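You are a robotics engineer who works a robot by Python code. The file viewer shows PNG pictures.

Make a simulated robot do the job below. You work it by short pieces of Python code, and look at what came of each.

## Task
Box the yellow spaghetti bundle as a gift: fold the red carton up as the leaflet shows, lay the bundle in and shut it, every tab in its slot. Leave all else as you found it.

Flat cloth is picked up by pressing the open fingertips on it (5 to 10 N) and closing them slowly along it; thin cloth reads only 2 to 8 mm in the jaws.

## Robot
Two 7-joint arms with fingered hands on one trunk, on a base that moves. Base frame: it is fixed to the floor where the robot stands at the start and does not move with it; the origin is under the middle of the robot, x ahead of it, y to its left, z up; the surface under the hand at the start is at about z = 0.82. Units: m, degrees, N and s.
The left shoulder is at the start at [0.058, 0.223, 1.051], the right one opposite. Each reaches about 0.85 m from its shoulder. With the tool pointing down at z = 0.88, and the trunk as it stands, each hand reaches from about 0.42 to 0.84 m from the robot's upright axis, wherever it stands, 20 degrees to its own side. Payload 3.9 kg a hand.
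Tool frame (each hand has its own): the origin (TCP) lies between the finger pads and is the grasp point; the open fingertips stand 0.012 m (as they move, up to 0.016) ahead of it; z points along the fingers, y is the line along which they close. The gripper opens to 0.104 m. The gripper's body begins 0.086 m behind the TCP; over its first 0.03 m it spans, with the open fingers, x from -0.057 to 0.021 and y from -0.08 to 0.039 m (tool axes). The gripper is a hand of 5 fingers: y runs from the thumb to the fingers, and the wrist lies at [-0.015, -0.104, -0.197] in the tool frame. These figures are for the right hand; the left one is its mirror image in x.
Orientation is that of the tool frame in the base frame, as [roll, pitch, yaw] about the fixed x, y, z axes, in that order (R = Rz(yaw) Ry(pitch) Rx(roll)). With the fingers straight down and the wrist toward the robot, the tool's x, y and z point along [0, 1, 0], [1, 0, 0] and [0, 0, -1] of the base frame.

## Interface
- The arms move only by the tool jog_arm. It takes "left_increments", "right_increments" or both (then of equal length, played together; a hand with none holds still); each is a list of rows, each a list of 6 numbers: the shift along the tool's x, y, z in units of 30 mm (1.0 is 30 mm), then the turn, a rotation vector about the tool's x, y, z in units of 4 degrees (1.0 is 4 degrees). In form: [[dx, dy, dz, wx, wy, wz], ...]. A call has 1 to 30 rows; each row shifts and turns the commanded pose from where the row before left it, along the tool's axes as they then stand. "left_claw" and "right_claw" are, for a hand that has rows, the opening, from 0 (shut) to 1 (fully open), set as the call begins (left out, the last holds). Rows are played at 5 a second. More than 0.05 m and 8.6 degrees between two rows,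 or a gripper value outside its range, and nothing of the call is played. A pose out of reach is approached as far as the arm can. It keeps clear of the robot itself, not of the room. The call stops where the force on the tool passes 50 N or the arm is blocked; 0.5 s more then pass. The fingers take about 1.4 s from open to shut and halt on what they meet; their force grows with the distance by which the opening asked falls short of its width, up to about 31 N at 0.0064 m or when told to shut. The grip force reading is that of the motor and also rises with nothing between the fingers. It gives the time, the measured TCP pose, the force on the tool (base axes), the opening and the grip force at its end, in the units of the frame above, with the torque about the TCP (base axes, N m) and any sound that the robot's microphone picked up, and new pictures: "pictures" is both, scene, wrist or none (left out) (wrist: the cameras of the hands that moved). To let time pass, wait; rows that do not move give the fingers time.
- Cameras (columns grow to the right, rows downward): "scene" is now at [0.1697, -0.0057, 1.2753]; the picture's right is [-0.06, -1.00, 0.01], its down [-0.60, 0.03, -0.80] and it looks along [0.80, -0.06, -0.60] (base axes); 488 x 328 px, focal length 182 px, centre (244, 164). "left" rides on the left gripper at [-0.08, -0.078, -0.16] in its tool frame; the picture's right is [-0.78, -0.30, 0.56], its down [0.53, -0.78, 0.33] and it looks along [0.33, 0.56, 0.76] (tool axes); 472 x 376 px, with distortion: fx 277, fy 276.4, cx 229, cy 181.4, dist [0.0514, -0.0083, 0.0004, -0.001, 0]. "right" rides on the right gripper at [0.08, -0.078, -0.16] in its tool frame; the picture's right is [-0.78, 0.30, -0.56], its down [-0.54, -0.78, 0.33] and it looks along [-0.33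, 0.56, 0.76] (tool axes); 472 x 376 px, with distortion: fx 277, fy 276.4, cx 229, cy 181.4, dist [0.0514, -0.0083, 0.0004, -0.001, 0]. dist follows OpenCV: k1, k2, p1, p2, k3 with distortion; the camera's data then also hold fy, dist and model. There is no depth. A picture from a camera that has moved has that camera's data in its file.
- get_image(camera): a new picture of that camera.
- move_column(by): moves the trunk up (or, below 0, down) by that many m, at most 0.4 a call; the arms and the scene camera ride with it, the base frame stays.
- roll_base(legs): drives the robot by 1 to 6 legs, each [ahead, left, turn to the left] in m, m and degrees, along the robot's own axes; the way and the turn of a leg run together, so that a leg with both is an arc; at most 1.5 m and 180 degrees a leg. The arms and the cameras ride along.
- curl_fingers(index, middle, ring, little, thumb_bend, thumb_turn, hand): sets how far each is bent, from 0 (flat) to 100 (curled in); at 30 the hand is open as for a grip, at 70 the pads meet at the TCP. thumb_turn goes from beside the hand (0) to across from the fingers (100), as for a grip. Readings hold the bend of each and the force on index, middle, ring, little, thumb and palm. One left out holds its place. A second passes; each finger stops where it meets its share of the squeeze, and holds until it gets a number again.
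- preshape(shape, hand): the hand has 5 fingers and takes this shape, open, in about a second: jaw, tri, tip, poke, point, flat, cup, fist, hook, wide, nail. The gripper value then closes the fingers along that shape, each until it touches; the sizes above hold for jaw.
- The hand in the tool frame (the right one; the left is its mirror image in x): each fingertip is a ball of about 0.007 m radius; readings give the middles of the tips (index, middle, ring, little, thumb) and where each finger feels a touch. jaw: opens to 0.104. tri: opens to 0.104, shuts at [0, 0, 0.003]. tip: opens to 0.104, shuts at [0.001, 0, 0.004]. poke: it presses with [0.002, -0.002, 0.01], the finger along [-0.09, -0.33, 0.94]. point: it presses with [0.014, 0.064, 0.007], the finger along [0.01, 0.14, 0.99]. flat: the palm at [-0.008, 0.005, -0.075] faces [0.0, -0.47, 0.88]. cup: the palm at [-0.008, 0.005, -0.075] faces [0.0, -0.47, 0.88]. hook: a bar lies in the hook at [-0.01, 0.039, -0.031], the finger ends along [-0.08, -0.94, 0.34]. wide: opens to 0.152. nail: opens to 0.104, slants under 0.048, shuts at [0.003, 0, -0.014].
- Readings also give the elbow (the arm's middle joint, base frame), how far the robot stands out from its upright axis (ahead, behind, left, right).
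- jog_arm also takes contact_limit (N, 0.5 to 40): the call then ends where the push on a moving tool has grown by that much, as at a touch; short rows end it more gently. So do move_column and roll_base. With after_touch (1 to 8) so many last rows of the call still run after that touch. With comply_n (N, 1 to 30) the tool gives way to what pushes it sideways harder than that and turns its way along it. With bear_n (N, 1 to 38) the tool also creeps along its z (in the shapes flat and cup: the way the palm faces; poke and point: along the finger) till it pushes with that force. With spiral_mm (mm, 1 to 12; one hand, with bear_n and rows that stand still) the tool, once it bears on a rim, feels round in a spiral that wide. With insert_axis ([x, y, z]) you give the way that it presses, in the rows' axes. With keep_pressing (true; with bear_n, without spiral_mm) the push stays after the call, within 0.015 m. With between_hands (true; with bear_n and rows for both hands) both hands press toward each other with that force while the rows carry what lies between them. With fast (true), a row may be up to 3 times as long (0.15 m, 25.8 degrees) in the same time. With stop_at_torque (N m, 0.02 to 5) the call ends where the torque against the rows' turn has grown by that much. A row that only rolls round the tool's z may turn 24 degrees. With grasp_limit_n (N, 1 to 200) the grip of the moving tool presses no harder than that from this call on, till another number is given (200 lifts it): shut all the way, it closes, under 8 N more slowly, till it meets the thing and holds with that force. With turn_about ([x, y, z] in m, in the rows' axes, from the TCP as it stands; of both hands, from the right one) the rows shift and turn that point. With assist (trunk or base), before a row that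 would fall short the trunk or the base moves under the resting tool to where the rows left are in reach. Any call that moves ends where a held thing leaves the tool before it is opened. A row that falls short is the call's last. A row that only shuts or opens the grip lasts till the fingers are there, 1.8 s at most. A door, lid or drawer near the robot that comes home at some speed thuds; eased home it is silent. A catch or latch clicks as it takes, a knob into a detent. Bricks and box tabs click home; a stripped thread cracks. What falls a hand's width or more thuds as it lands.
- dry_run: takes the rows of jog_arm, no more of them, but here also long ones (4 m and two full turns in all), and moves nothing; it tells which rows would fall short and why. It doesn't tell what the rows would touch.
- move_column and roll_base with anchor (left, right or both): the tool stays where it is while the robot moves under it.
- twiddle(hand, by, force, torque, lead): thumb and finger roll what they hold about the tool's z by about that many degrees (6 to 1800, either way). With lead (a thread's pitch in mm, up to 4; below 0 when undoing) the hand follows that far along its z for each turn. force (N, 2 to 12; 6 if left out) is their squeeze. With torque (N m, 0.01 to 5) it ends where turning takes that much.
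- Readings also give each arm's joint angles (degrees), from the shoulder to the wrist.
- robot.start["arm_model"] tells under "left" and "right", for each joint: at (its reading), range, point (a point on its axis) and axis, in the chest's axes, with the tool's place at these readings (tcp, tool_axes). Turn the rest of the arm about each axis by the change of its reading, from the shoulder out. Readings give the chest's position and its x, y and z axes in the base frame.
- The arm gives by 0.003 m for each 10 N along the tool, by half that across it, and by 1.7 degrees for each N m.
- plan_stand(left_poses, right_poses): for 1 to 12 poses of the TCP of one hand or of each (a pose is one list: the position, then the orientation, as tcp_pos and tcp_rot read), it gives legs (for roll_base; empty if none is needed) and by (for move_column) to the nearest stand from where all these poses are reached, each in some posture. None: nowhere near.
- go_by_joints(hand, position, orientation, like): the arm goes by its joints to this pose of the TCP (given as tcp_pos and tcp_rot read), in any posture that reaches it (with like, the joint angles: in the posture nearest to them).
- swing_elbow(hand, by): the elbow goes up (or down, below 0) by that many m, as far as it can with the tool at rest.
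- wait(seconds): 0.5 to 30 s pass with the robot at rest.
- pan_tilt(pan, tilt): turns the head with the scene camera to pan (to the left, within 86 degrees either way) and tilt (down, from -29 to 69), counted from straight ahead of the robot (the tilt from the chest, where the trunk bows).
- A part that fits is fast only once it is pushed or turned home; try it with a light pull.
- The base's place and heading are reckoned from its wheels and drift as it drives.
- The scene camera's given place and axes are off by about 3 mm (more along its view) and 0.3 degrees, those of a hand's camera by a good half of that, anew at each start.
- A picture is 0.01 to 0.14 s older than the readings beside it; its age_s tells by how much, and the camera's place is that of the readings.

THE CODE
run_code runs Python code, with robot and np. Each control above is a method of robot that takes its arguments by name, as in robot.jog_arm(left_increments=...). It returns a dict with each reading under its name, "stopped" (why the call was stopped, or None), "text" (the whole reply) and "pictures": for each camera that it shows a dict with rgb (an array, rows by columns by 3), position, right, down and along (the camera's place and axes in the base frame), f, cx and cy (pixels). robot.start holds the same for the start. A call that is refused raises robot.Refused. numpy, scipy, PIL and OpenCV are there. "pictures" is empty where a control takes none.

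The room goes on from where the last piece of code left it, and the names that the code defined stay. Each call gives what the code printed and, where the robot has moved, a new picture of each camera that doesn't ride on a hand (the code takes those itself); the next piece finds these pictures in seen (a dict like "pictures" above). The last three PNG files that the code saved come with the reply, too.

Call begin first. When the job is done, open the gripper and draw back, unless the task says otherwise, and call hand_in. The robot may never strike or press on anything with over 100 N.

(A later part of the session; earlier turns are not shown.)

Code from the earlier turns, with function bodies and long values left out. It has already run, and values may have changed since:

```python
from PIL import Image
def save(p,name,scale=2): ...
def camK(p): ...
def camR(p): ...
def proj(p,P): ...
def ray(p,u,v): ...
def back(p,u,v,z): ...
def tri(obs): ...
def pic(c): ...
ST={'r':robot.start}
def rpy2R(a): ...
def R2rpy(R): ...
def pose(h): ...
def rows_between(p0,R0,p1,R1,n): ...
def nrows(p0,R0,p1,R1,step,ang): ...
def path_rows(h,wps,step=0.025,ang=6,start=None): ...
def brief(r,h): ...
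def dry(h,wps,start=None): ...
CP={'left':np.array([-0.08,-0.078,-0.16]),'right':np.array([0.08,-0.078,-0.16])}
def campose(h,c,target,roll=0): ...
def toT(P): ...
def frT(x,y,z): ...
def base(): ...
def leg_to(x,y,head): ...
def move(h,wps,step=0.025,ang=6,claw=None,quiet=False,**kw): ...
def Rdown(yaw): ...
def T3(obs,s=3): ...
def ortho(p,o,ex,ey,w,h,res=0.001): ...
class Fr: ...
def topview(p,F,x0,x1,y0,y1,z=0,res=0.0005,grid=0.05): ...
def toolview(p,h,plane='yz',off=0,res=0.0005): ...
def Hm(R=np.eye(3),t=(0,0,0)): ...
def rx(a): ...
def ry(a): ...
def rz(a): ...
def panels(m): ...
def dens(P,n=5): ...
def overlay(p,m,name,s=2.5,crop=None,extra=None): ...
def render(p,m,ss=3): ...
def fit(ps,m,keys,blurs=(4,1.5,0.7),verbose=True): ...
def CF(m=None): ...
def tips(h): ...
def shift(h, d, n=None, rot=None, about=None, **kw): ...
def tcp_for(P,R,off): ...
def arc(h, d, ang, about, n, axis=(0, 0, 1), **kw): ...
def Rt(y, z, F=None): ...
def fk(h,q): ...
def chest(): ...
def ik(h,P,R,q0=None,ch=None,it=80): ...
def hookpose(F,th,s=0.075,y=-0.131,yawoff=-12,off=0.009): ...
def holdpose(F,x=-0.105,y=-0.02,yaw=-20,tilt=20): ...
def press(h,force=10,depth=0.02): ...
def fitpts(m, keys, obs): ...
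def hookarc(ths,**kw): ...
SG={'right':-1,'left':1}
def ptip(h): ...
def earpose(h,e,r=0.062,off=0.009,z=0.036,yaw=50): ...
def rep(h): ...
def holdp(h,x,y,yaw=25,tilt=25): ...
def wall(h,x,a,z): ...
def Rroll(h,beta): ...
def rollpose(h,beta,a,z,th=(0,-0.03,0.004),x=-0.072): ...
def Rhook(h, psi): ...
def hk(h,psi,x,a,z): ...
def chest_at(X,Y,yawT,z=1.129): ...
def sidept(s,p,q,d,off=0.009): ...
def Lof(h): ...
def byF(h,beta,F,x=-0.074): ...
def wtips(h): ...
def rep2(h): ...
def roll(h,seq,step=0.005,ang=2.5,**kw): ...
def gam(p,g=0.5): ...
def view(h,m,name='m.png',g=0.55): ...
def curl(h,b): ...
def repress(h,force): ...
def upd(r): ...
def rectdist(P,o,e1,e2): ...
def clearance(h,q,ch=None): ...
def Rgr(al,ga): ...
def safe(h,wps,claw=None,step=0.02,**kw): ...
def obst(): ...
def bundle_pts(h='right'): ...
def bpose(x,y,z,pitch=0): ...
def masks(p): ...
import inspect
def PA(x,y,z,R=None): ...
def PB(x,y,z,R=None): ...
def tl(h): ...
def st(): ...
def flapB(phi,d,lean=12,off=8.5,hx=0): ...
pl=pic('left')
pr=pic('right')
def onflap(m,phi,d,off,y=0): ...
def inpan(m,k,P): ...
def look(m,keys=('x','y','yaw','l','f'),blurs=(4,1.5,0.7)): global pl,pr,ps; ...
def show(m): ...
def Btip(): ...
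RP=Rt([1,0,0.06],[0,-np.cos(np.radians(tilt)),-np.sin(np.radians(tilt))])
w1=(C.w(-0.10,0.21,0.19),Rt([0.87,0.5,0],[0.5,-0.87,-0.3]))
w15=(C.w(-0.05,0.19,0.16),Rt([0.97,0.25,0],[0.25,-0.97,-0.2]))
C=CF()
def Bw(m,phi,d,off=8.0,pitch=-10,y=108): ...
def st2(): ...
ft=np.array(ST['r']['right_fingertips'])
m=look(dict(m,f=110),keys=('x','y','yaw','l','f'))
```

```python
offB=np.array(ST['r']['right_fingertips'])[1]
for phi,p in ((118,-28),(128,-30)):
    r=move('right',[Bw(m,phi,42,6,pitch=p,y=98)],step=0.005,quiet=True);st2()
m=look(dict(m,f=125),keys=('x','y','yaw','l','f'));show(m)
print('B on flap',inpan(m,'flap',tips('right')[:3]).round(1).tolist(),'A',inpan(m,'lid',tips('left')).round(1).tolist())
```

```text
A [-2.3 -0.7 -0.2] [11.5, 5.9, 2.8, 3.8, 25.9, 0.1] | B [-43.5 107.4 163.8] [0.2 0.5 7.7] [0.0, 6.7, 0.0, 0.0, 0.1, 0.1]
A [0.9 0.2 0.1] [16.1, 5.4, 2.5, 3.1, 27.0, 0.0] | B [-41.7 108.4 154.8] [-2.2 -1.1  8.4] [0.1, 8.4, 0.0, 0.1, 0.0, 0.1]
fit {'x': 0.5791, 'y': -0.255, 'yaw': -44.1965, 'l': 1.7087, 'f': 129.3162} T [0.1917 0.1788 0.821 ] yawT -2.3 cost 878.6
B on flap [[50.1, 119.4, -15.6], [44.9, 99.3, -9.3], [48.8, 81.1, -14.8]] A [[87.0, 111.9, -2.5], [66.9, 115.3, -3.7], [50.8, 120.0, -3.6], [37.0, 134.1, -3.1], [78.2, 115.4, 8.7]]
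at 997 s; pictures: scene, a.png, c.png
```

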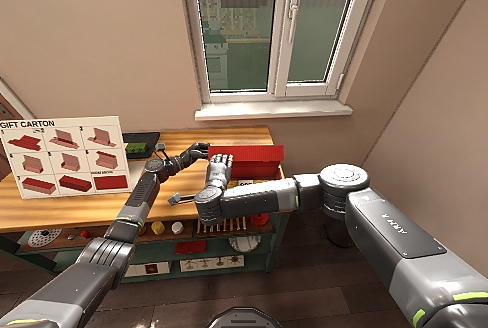

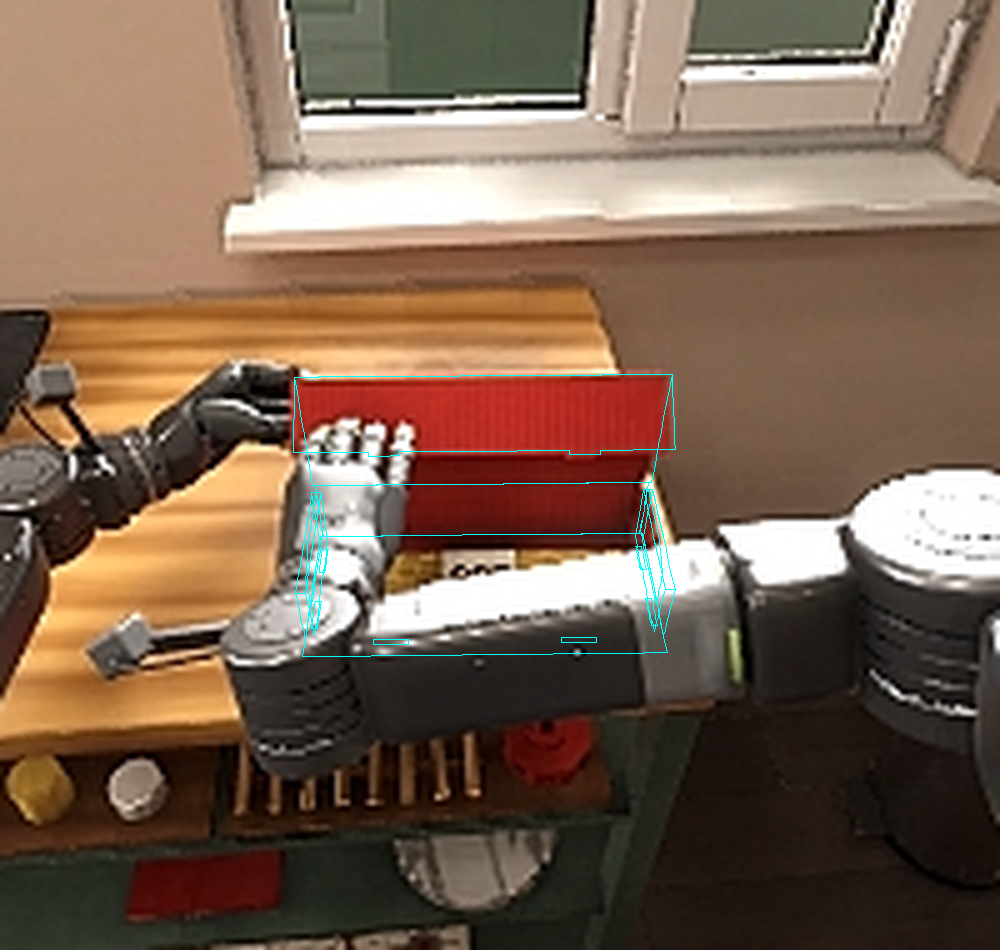

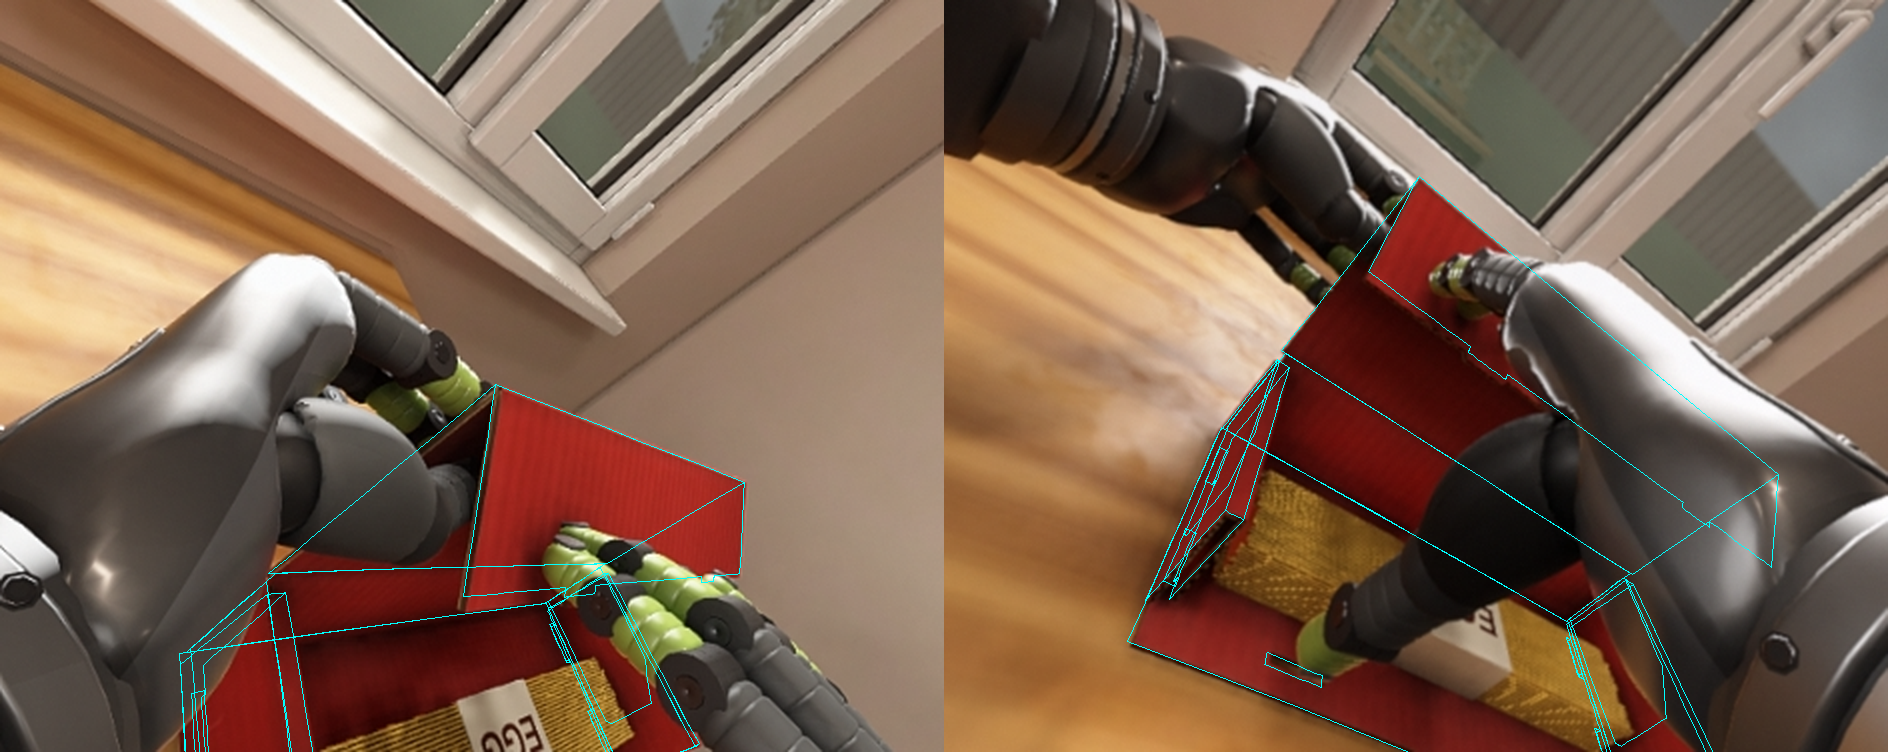

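```python
r=move('right',[Bw(m,110,42,6,pitch=-28,y=98),Bw(m,88,42,10,pitch=-25,y=98),Bw(m,75,44,25,pitch=-22,y=98)],step=0.008,quiet=True);st2()
r=shift('right',C.R@[-0.06,-0.06,0.03],n=4)
m=look(dict(m,f=93),keys=('x','y','yaw','l','f'));show(m)
overlay(pl,m,'b.png',s=4,crop=(200,150,472,376))
```

```text
HEARD click, click
A [-0.3  0.  -0.1] [14.7, 6.4, 2.9, 1.4, 25.3, 0.0] | B [-33.5 106.1 205.7] [-0.2  0.  -0. ] [0.1, 0.1, 0.0, 0.0, 0.1, 0.0]
right t=1001.9 pos=[0.4919, -0.1013, 1.0218] rot=[159.7, -0.3, 46.3] F=[0.9, 0.3, 0.1] gap=0.126 ff=[0.1, 0.0, 0.0, 0.1, 0.0, 0.0] stop=None
fit {'x': 0.5769, 'y': -0.2516, 'yaw': -43.0483, 'l': -2.0233, 'f': 93.8293} T [0.1878 0.1799 0.821 ] yawT -1.15 cost 717.3
at 1002 s; pictures: scene, a.png, c.png, b.png
```

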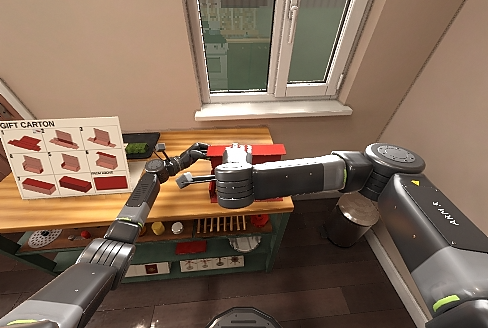

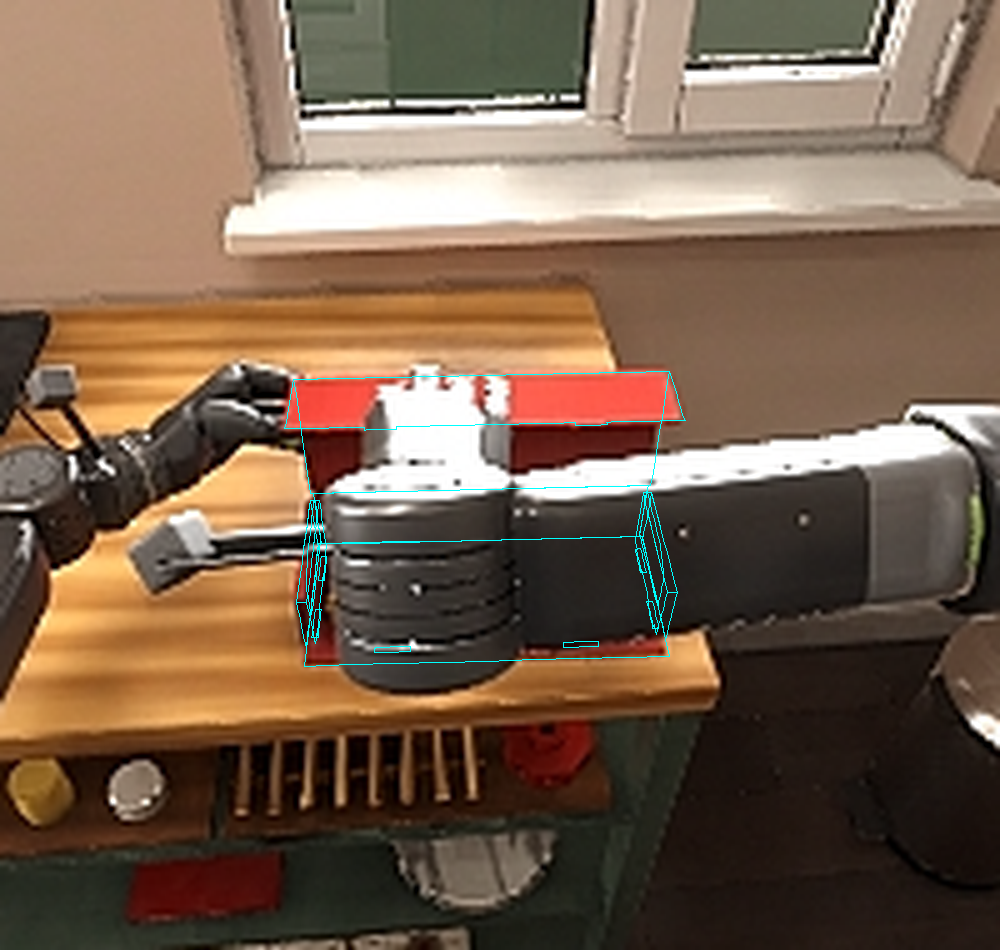

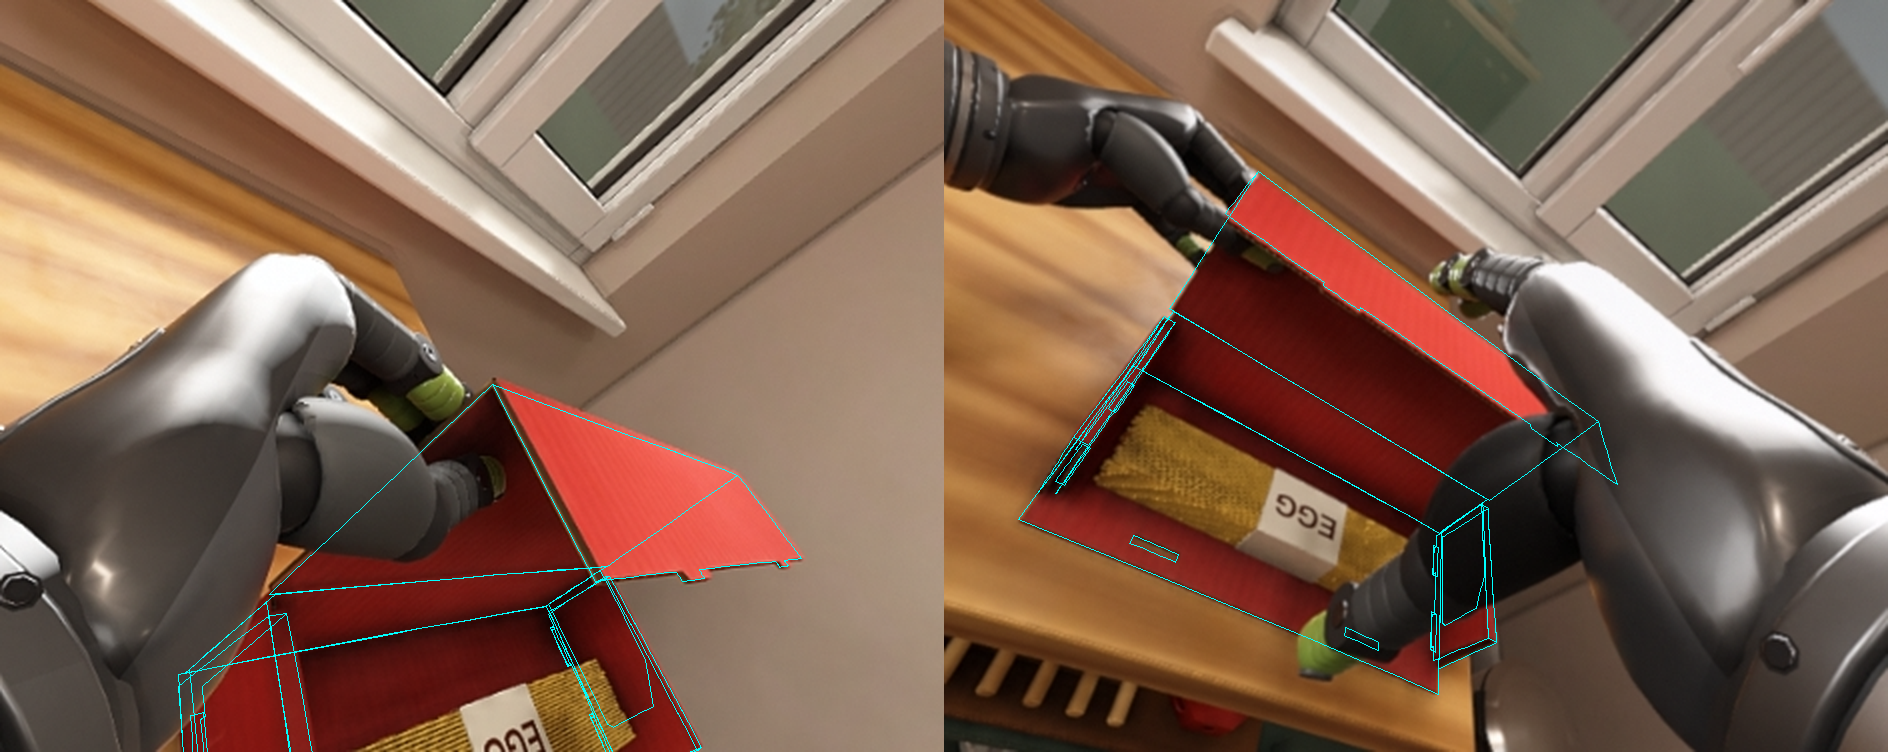

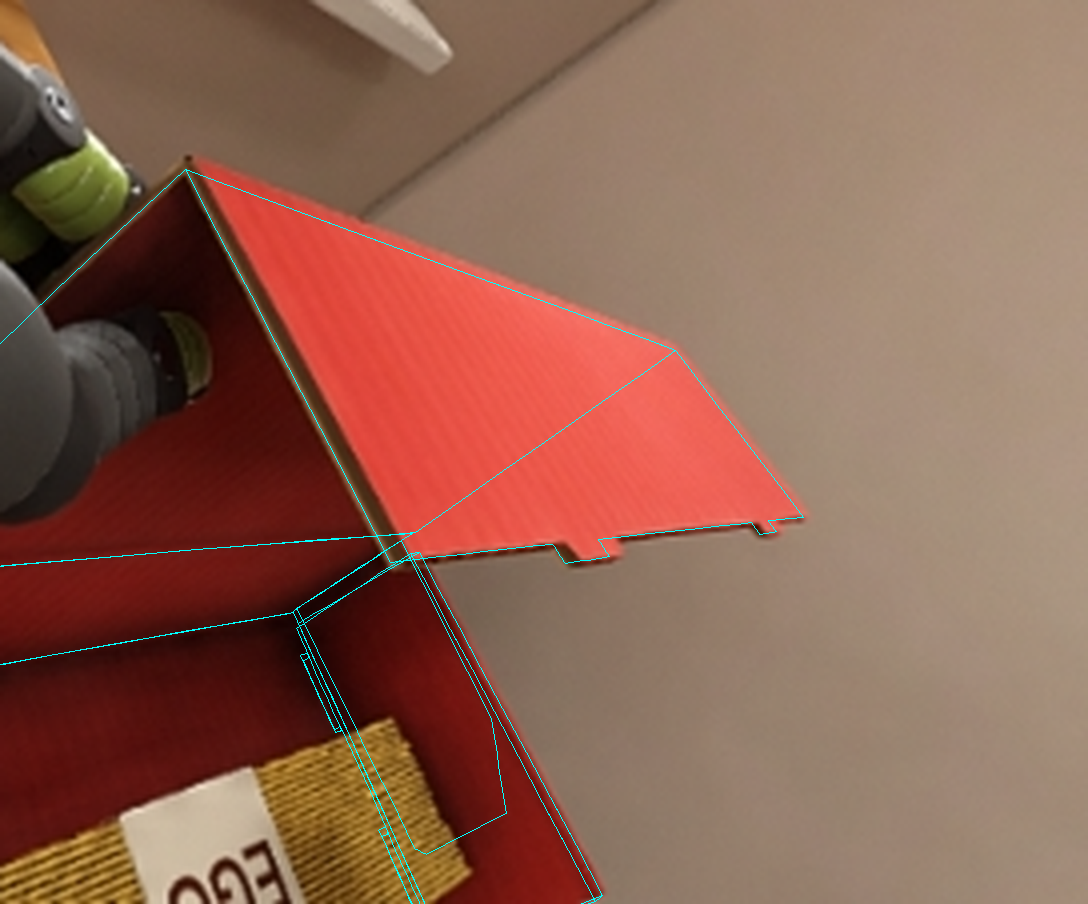

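```python
r=upd(robot.jog_arm(left_increments=[[0]*6]*5,left_claw=0.45));print(brief(r,'left'))
r=safe('left',[(C.w(-0.004,0.175,0.142),RP),w15,w1])
r=move('right',[(C.w(-0.20,-0.02,0.16),Rdown(C.yaw)@rx(-25))])
m=look(dict(m,l=3),keys=('x','y','yaw','b','l','f'));show(m)
```

```text
left t=1004.2 pos=[0.6611, -0.1709, 0.9605] rot=[152.2, 83.4, 16.6] F=[-0.6, -0.2, -0.8] gap=0.0466 ff=[0.0, 0.1, 0.1, 0.0, 0.1, 0.0] stop=None
T [0.1972 0.3532 0.9635] el [-0.2   0.55  0.98] F [0.4, -0.4, -1.1] [0.0, 0.0, 0.0, 0.0, 0.0, 0.0] {'leaf': (0.069, 'wrist'), 'lid': (0.091, 'hand'), 'table': (0.072, 'wrist')} None
T [0.1532 0.3714 0.9815] el [-0.27  0.63  0.97] F [0.0, 0.0, -0.2] [0.1, 0.1, 0.0, 0.0, 0.1, 0.0] {'leaf': (0.147, 'hand'), 'lid': (0.114, 'hand'), 'table': (0.123, 'wrist')} None
T [0.1081 0.3952 1.0125] el [-0.33  0.64  0.95] F [-1.1, 0.6, 0.0] [0.0, 0.0, 0.0, 0.1, 0.1, 0.0] {'leaf': (0.185, 'hand'), 'lid': (0.158, 'hand'), 'table': (0.164, 'hand')} None
right t=1009.3 pos=[0.4228, -0.1257, 0.9835] rot=[155.0, -0.1, 45.3] F=[-0.1, 0.3, 0.6] gap=0.126 ff=[0.0, 0.1, 0.0, 0.1, 0.0, 0.0] stop=None
fit {'x': 0.5771, 'y': -0.2519, 'yaw': -43.346, 'b': 85.5794, 'l': 6.1826, 'f': 96.1247} T [0.1882 0.1797 0.821 ] yawT -1.45 cost 693.7
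at 1009 s; pictures: scene, a.png, c.png
```

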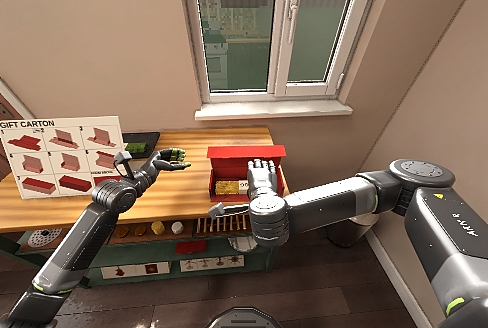

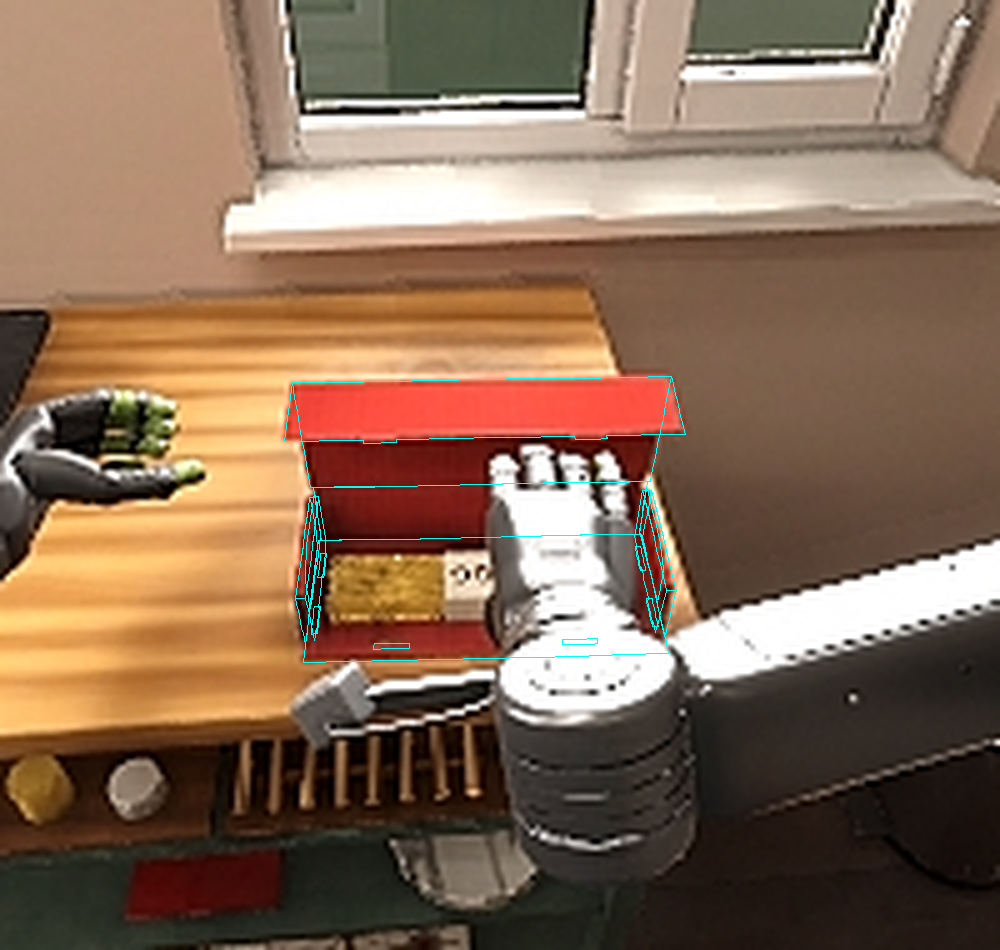

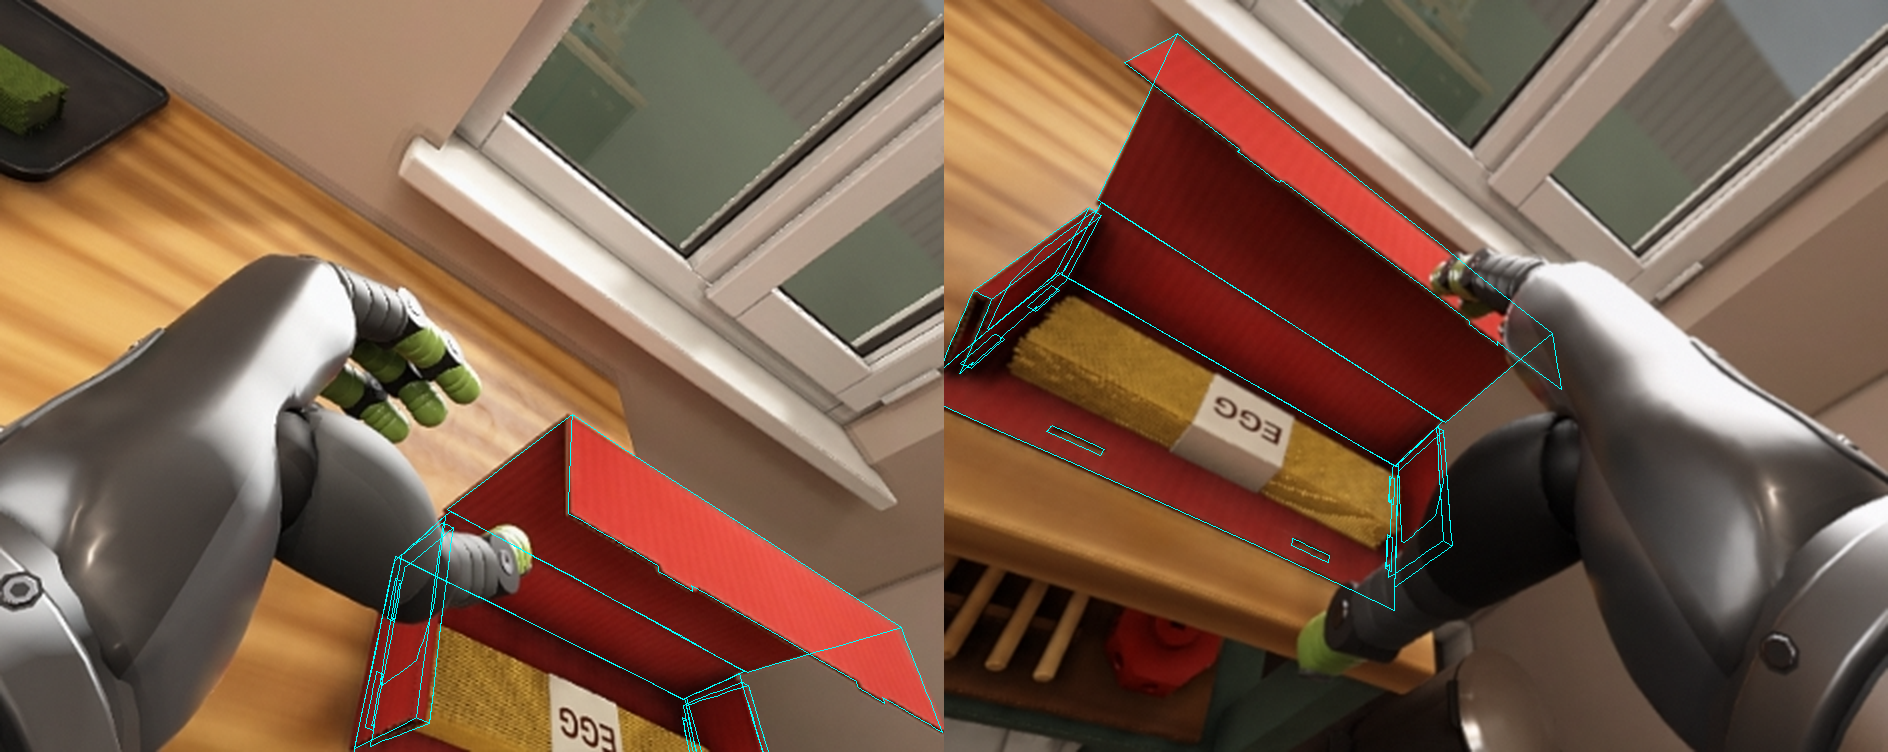

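```python
M=dict(m);C=CF()
def seen_at(h,P,R,pts):
    s=-SG[h]
    cam=dict(pr if h=='right' else pl)
    sx=1 if h=='right' else -1
    cam['position']=P+R@np.array([0.08*sx,-0.078,-0.16])
    cam['right']=R@np.array([-0.78,0.30*sx,-0.56*sx]);cam['down']=R@np.array([-0.535*sx,-0.78,0.33]);cam['along']=R@np.array([-0.33*sx,0.56,0.76])
    return (C.l(cam['position'])*1000).round(),proj(cam,pts).round().tolist()
TL=np.array([C.w(x,0.137,0.0015) for x in (-0.015,-0.101)]);TR=np.array([C.w(x,-0.137,0.0015) for x in (-0.015,-0.101)])
for yw in (10,25):
    P,R=C.w(-0.165,0.03,0.075),Rdown(C.yaw+yw)@rx(-25)
    print('right',yw,seen_at('right',P,R,TL),dry('right',[(P,R)]).split('\n')[0])
    P,R=C.w(-0.165,-0.03,0.075),Rdown(C.yaw-yw)@rx(-25)
    print('left',yw,seen_at('left',P,R,TR))
```

```text
right 10 (array([-315.,   85.,  187.]), [[141.0, 135.0], [99.0, 165.0]]) every row is in reach
left 10 (array([-315.,  -85.,  187.]), [[317.0, 135.0], [358.0, 165.0]])
right 25 (array([-324.,   44.,  187.]), [[175.0, 151.0], [131.0, 167.0]]) every row is in reach
left 25 (array([-324.,  -44.,  187.]), [[283.0, 151.0], [327.0, 167.0]])
at 1009 s; pictures: scene
```

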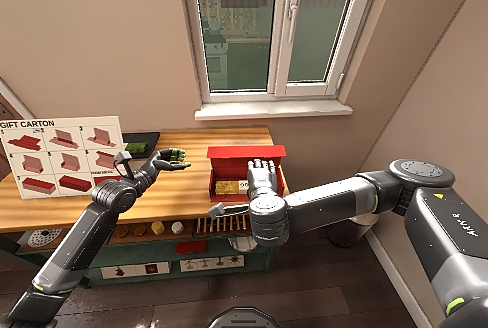

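```python
def campos(h,c,yaw,p):
    R=Rdown(C.yaw+yaw)@rx(-p);return C.w(*c)-R@CP[h],R
for h,s,TT in (('left',1,TL),('right',-1,TR)):
    for yaw,p in ((20,35),(30,40),(15,30)):
        P,R=campos(h,(-0.185,s*0.095,0.14),s*yaw,p)
        ft=np.array(ST['r'][h+'_fingertips'])
        q,e,el,mg=ik(h,P,R)
        print(h,yaw,p,seen_at(h,P,R,TT),(C.l(P+ft@R.T)*1000).round()[[0,4]].tolist(),round(e,3),clearance(h,q),dry(h,[(P+[0,0,0.1],R),(P,R)]).split('\n')[0])
```

```text
left 20 35 (array([-185.,   95.,  140.]), [[398.0, 198.0], [420.0, 321.0]]) [[-39.0, 227.0, 68.0], [-90.0, 215.0, 33.0]] 0.0 {'leaf': (0.228, 'hand'), 'lid': (0.064, 'hand'), 'table': (0.095, 'hand')} every row is in reach
left 30 40 (array([-185.,   95.,  140.]), [[476.0, 204.0], [488.0, 346.0]]) [[-59.0, 253.0, 84.0], [-104.0, 234.0, 45.0]] 0.0 {'leaf': (0.232, 'hand'), 'lid': (0.083, 'hand'), 'table': (0.103, 'hand')} every row is in reach
left 15 30 (array([-185.,   95.,  140.]), [[359.0, 185.0], [383.0, 297.0]]) [[-34.0, 212.0, 52.0], [-89.0, 204.0, 22.0]] 0.0 {'leaf': (0.228, 'hand'), 'lid': (0.055, 'hand'), 'table': (0.086, 'hand')} every row is in reach
right 20 35 (array([-185.,  -95.,  140.]), [[59.0, 198.0], [38.0, 322.0]]) [[-6.0, -236.0, 108.0], [-110.0, -208.0, 18.0]] 0.0 {'leaf': (0.553, 'cam'), 'lid': (0.067, 'hand'), 'table': (0.099, 'hand')} every row is in reach
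right 30 40 (array([-185.,  -95.,  140.]), [[-19.0, 205.0], [-31.0, 346.0]]) [[-32.0, -266.0, 127.0], [-122.0, -224.0, 28.0]] 0.0 {'leaf': (0.553, 'cam'), 'lid': (0.087, 'hand'), 'table': (0.107, 'hand')} every row is in reach
right 15 30 (array([-185.,  -95.,  140.]), [[99.0, 185.0], [75.0, 298.0]]) [[2.0, -219.0, 89.0], [-112.0, -198.0, 9.0]] 0.0 {'leaf': (0.553, 'cam'), 'lid': (0.059, 'hand'), 'table': (0.089, 'hand')} every row is in reach
at 1009 s; pictures: scene
```

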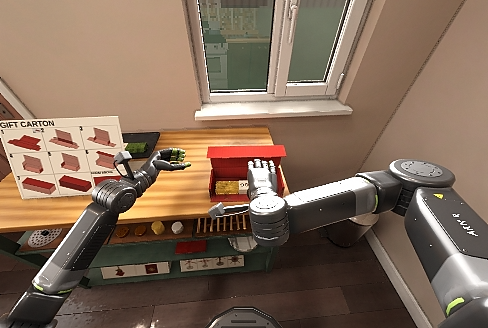

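```python
PLv=campos('left',(-0.185,0.092,0.135),20,38);PRv=campos('right',(-0.185,-0.092,0.135),-20,38)
r=safe('left',[(C.w(-0.12,0.25,0.18),Rdown(C.yaw)@rx(-38)),PLv])
r=safe('right',[(C.w(-0.17,-0.21,0.16),PRv[1]),PRv])
m=look(M,keys=('x','y','yaw','b','l','f'))
def big(p,box,s,g=0.6,m=None):
    q=dict(p);q['rgb']=(255*(np.asarray(p['rgb'])/255.)**g).astype(np.uint8);return overlay(q,m,None,s=s,crop=box)
big(pl,(290,110,472,376),5).save('a.png');big(pr,(0,110,182,376),5).save('b.png')
im=Image.new('RGB',(1888,752));im.paste(overlay(pl,m,None,s=2),(0,0));im.paste(overlay(pr,m,None,s=2),(944,0));im.save('c.png')
```

```text
T [0.0737 0.432  1.0016] el [-0.31  0.67  0.99] F [0.2, -0.6, -0.2] [0.0, 0.0, 0.1, 0.1, 0.1, 0.0] {'leaf': (0.263, 'hand'), 'lid': (0.158, 'hand'), 'table': (0.218, 'hand')} None
T [0.1322 0.4067 0.8765] el [-0.29  0.55  0.92] F [-0.5, 0.1, 0.9] [0.0, 0.0, 0.0, 0.0, 0.0, 0.0] {'leaf': (0.228, 'hand'), 'lid': (0.065, 'hand'), 'table': (0.095, 'hand')} None
T [ 0.0134 -0.0276  0.9813] el [-0.24 -0.25  1.15] F [0.0, 0.6, 0.2] [0.0, 0.0, 0.0, 0.0, 0.0, 0.0] {'leaf': (0.599, 'cam'), 'lid': (0.162, 'hand'), 'table': (0.207, 'hand')} None
T [ 0.1216 -0.0394  0.8753] el [-0.21 -0.21  1.1 ] F [-0.5, -1.3, 0.2] [0.0, 0.0, 0.1, 0.0, 0.2, 0.1] {'leaf': (0.549, 'cam'), 'lid': (0.066, 'hand'), 'table': (0.097, 'hand')} None
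fit {'x': 0.5764, 'y': -0.251, 'yaw': -43.2452, 'b': 88.5091, 'l': 3.2036, 'f': 86.5644} T [0.1871 0.18   0.821 ] yawT -1.35 cost 3144.9
at 1020 s; pictures: scene, a.png, b.png, c.png
```

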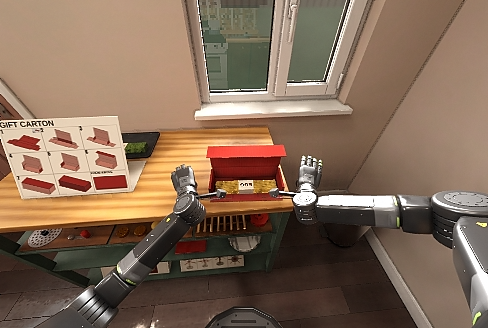

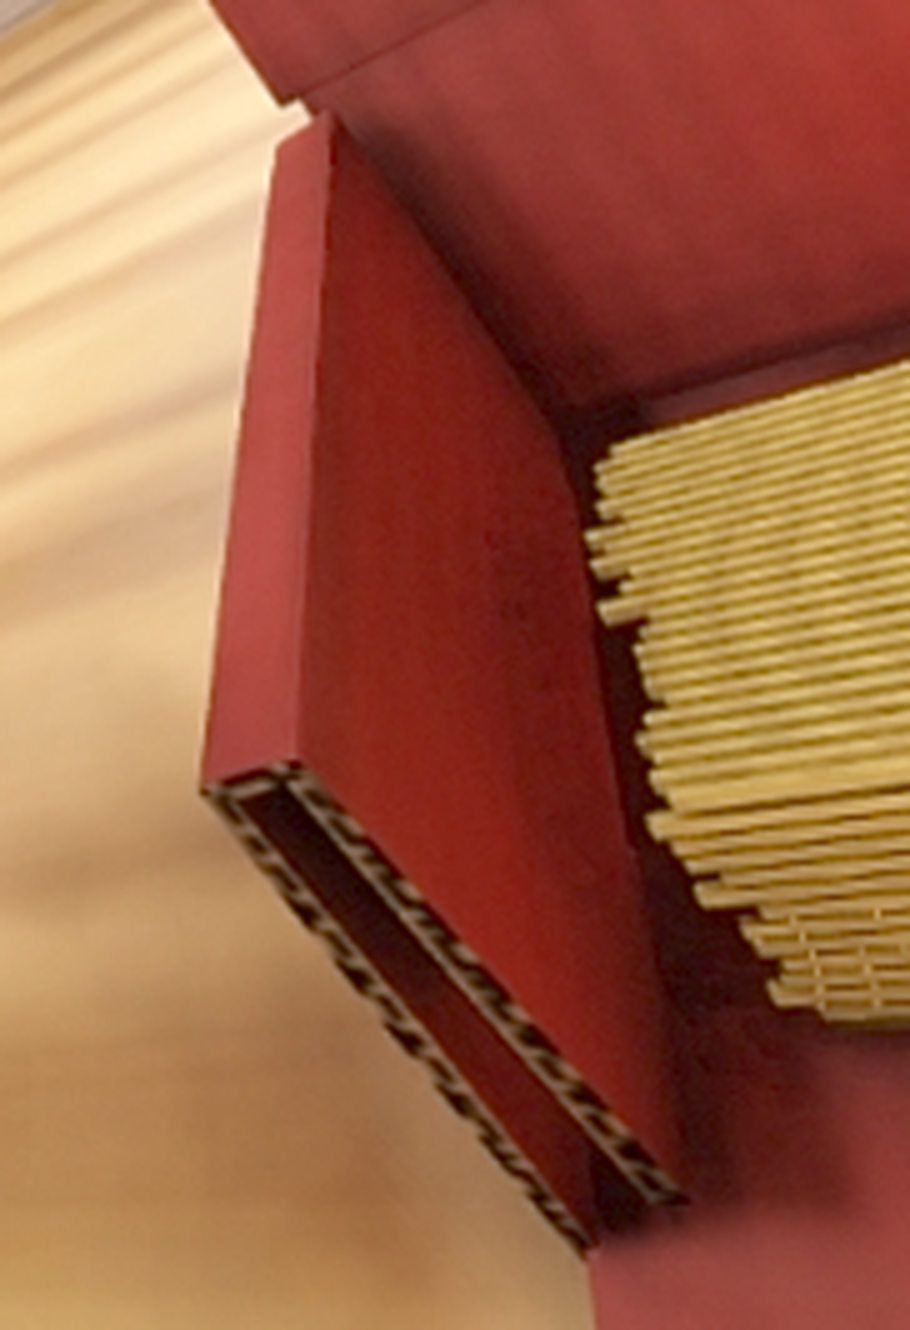

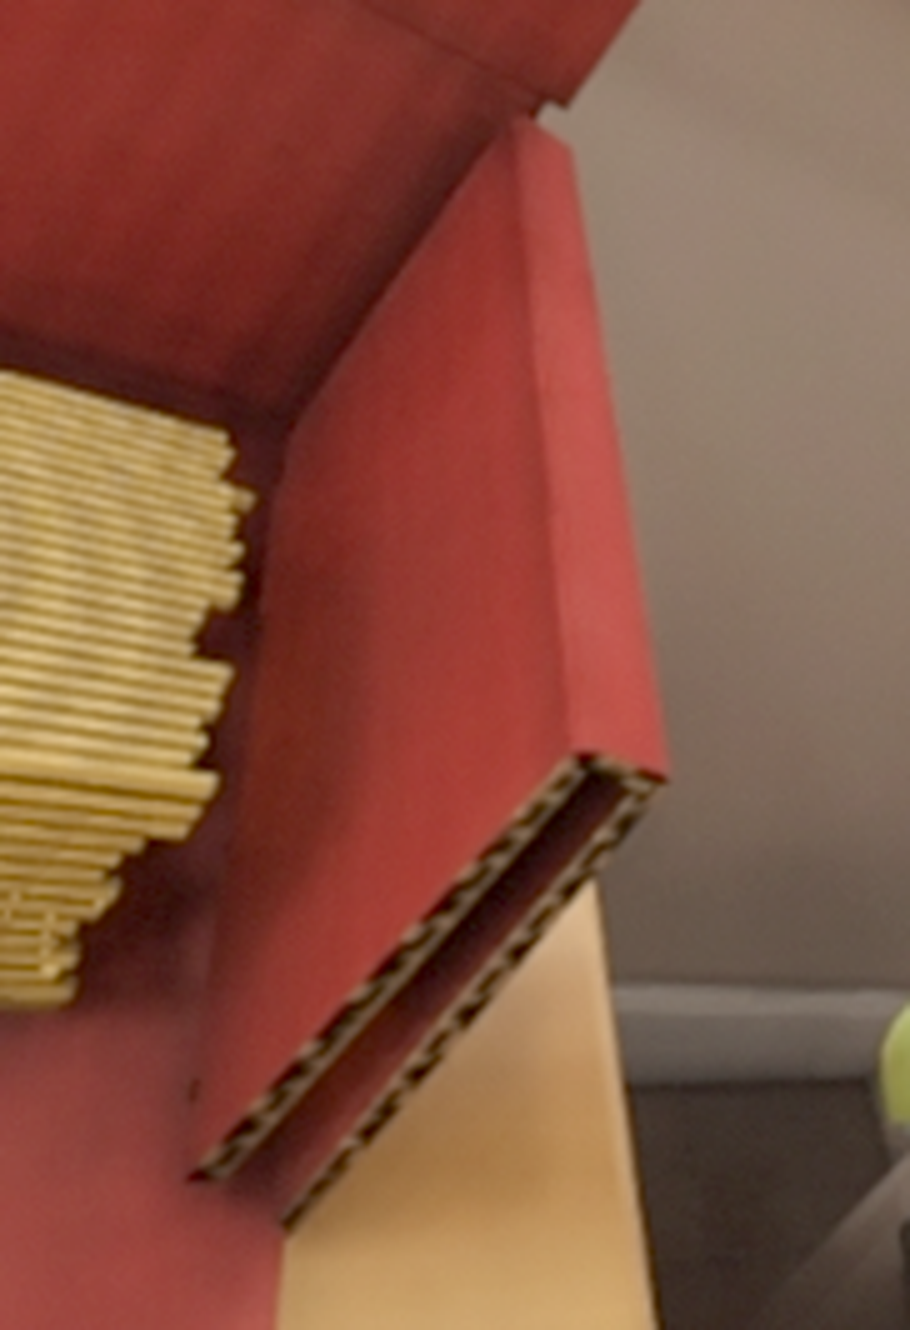

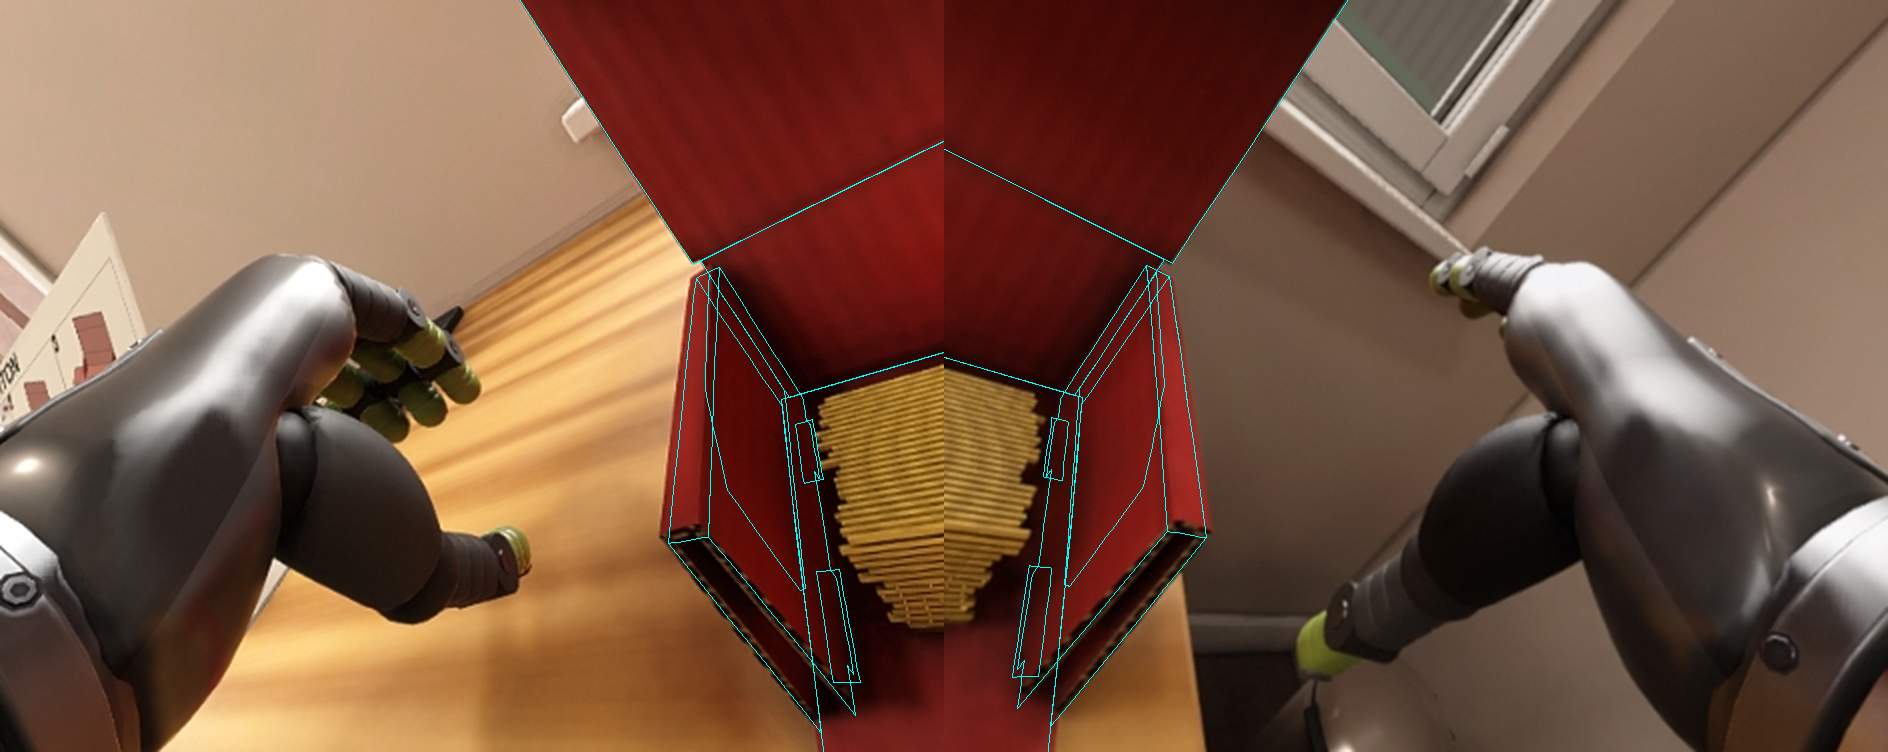

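```python
M=dict(m,f=94);C=CF()
r=safe('left',[(C.w(-0.10,0.25,0.13),PLv[1]),(C.w(-0.15,0.25,0.12),Rdown(C.yaw-20)@rx(-38))])
r=safe('right',[(C.w(-0.17,-0.21,0.18),PRv[1]),(C.w(-0.20,-0.08,0.25),Rdown(C.yaw)@rx(-22))])
for i in range(3): r=upd(robot.curl_fingers(index=16,middle=16,ring=16,little=5,thumb_bend=40,thumb_turn=0,hand='right'))
ft=np.array(ST['r']['right_fingertips']);print(ft);offB=ft[1]
RB=Rdown(C.yaw)@rx(-22)
r=move('right',[PB(12,0,215)])
m=look(M,keys=('x','y','yaw','b','l','f'));show(m);print(tl('right'))
```

```text
T [0.0942 0.4306 0.9506] el [-0.3   0.59  0.93] F [0.7, -0.1, -0.6] [0.0, 0.0, 0.0, 0.0, 0.0, 0.0] {'leaf': (0.248, 'hand'), 'lid': (0.107, 'hand'), 'table': (0.168, 'hand')} None
T [0.0437 0.4337 0.941 ] el [-0.37  0.73  1.04] F [0.0, 0.4, -0.6] [0.0, 0.0, 0.1, 0.1, 0.0, 0.0] {'leaf': (0.241, 'hand'), 'lid': (0.164, 'hand'), 'table': (0.16, 'hand')} None
T [ 0.0124 -0.0254  1.0011] el [-0.24 -0.26  1.16] F [-0.4, 0.1, -0.9] [0.0, 0.0, 0.0, 0.0, 0.0, 0.0] {'leaf': (0.602, 'cam'), 'lid': (0.164, 'hand'), 'table': (0.226, 'hand')} None
T [-0.0149  0.1023  1.0696] el [-0.19 -0.21  1.21] F [-0.1, 0.6, 0.2] [0.0, 0.0, 0.0, 0.0, 0.0, 0.0] {'leaf': (0.598, 'cam'), 'lid': (0.209, 'hand'), 'table': (0.308, 'hand')} None
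[[ 0.0081  0.0774 -0.0086]
 [-0.0105  0.0826 -0.0021]
 [-0.0295  0.0785 -0.0084]
 [-0.0519  0.0737 -0.0325]
 [ 0.0635 -0.0495 -0.0149]]
right t=1036.9 pos=[0.5368, -0.1983, 1.0008] rot=[158.2, 0.1, 46.9] F=[-0.2, -0.2, -0.9] gap=0.1292 ff=[0.0, 0.1, 0.1, 0.0, 0.0, 0.0] stop=None
fit {'x': 0.5771, 'y': -0.2524, 'yaw': -43.3136, 'b': 83.8166, 'l': 9.9405, 'f': 94.3647} T [0.1885 0.1794 0.821 ] yawT -1.41 cost 507.5
[[   3.7   19.6  216.5]
 [  11.     1.   212.4]
 [   4.9  -18.   216.8]
 [  -8.5  -40.4  237.4]
 [-116.2   95.5  192.7]]
at 1037 s; pictures: scene, a.png, c.png
```

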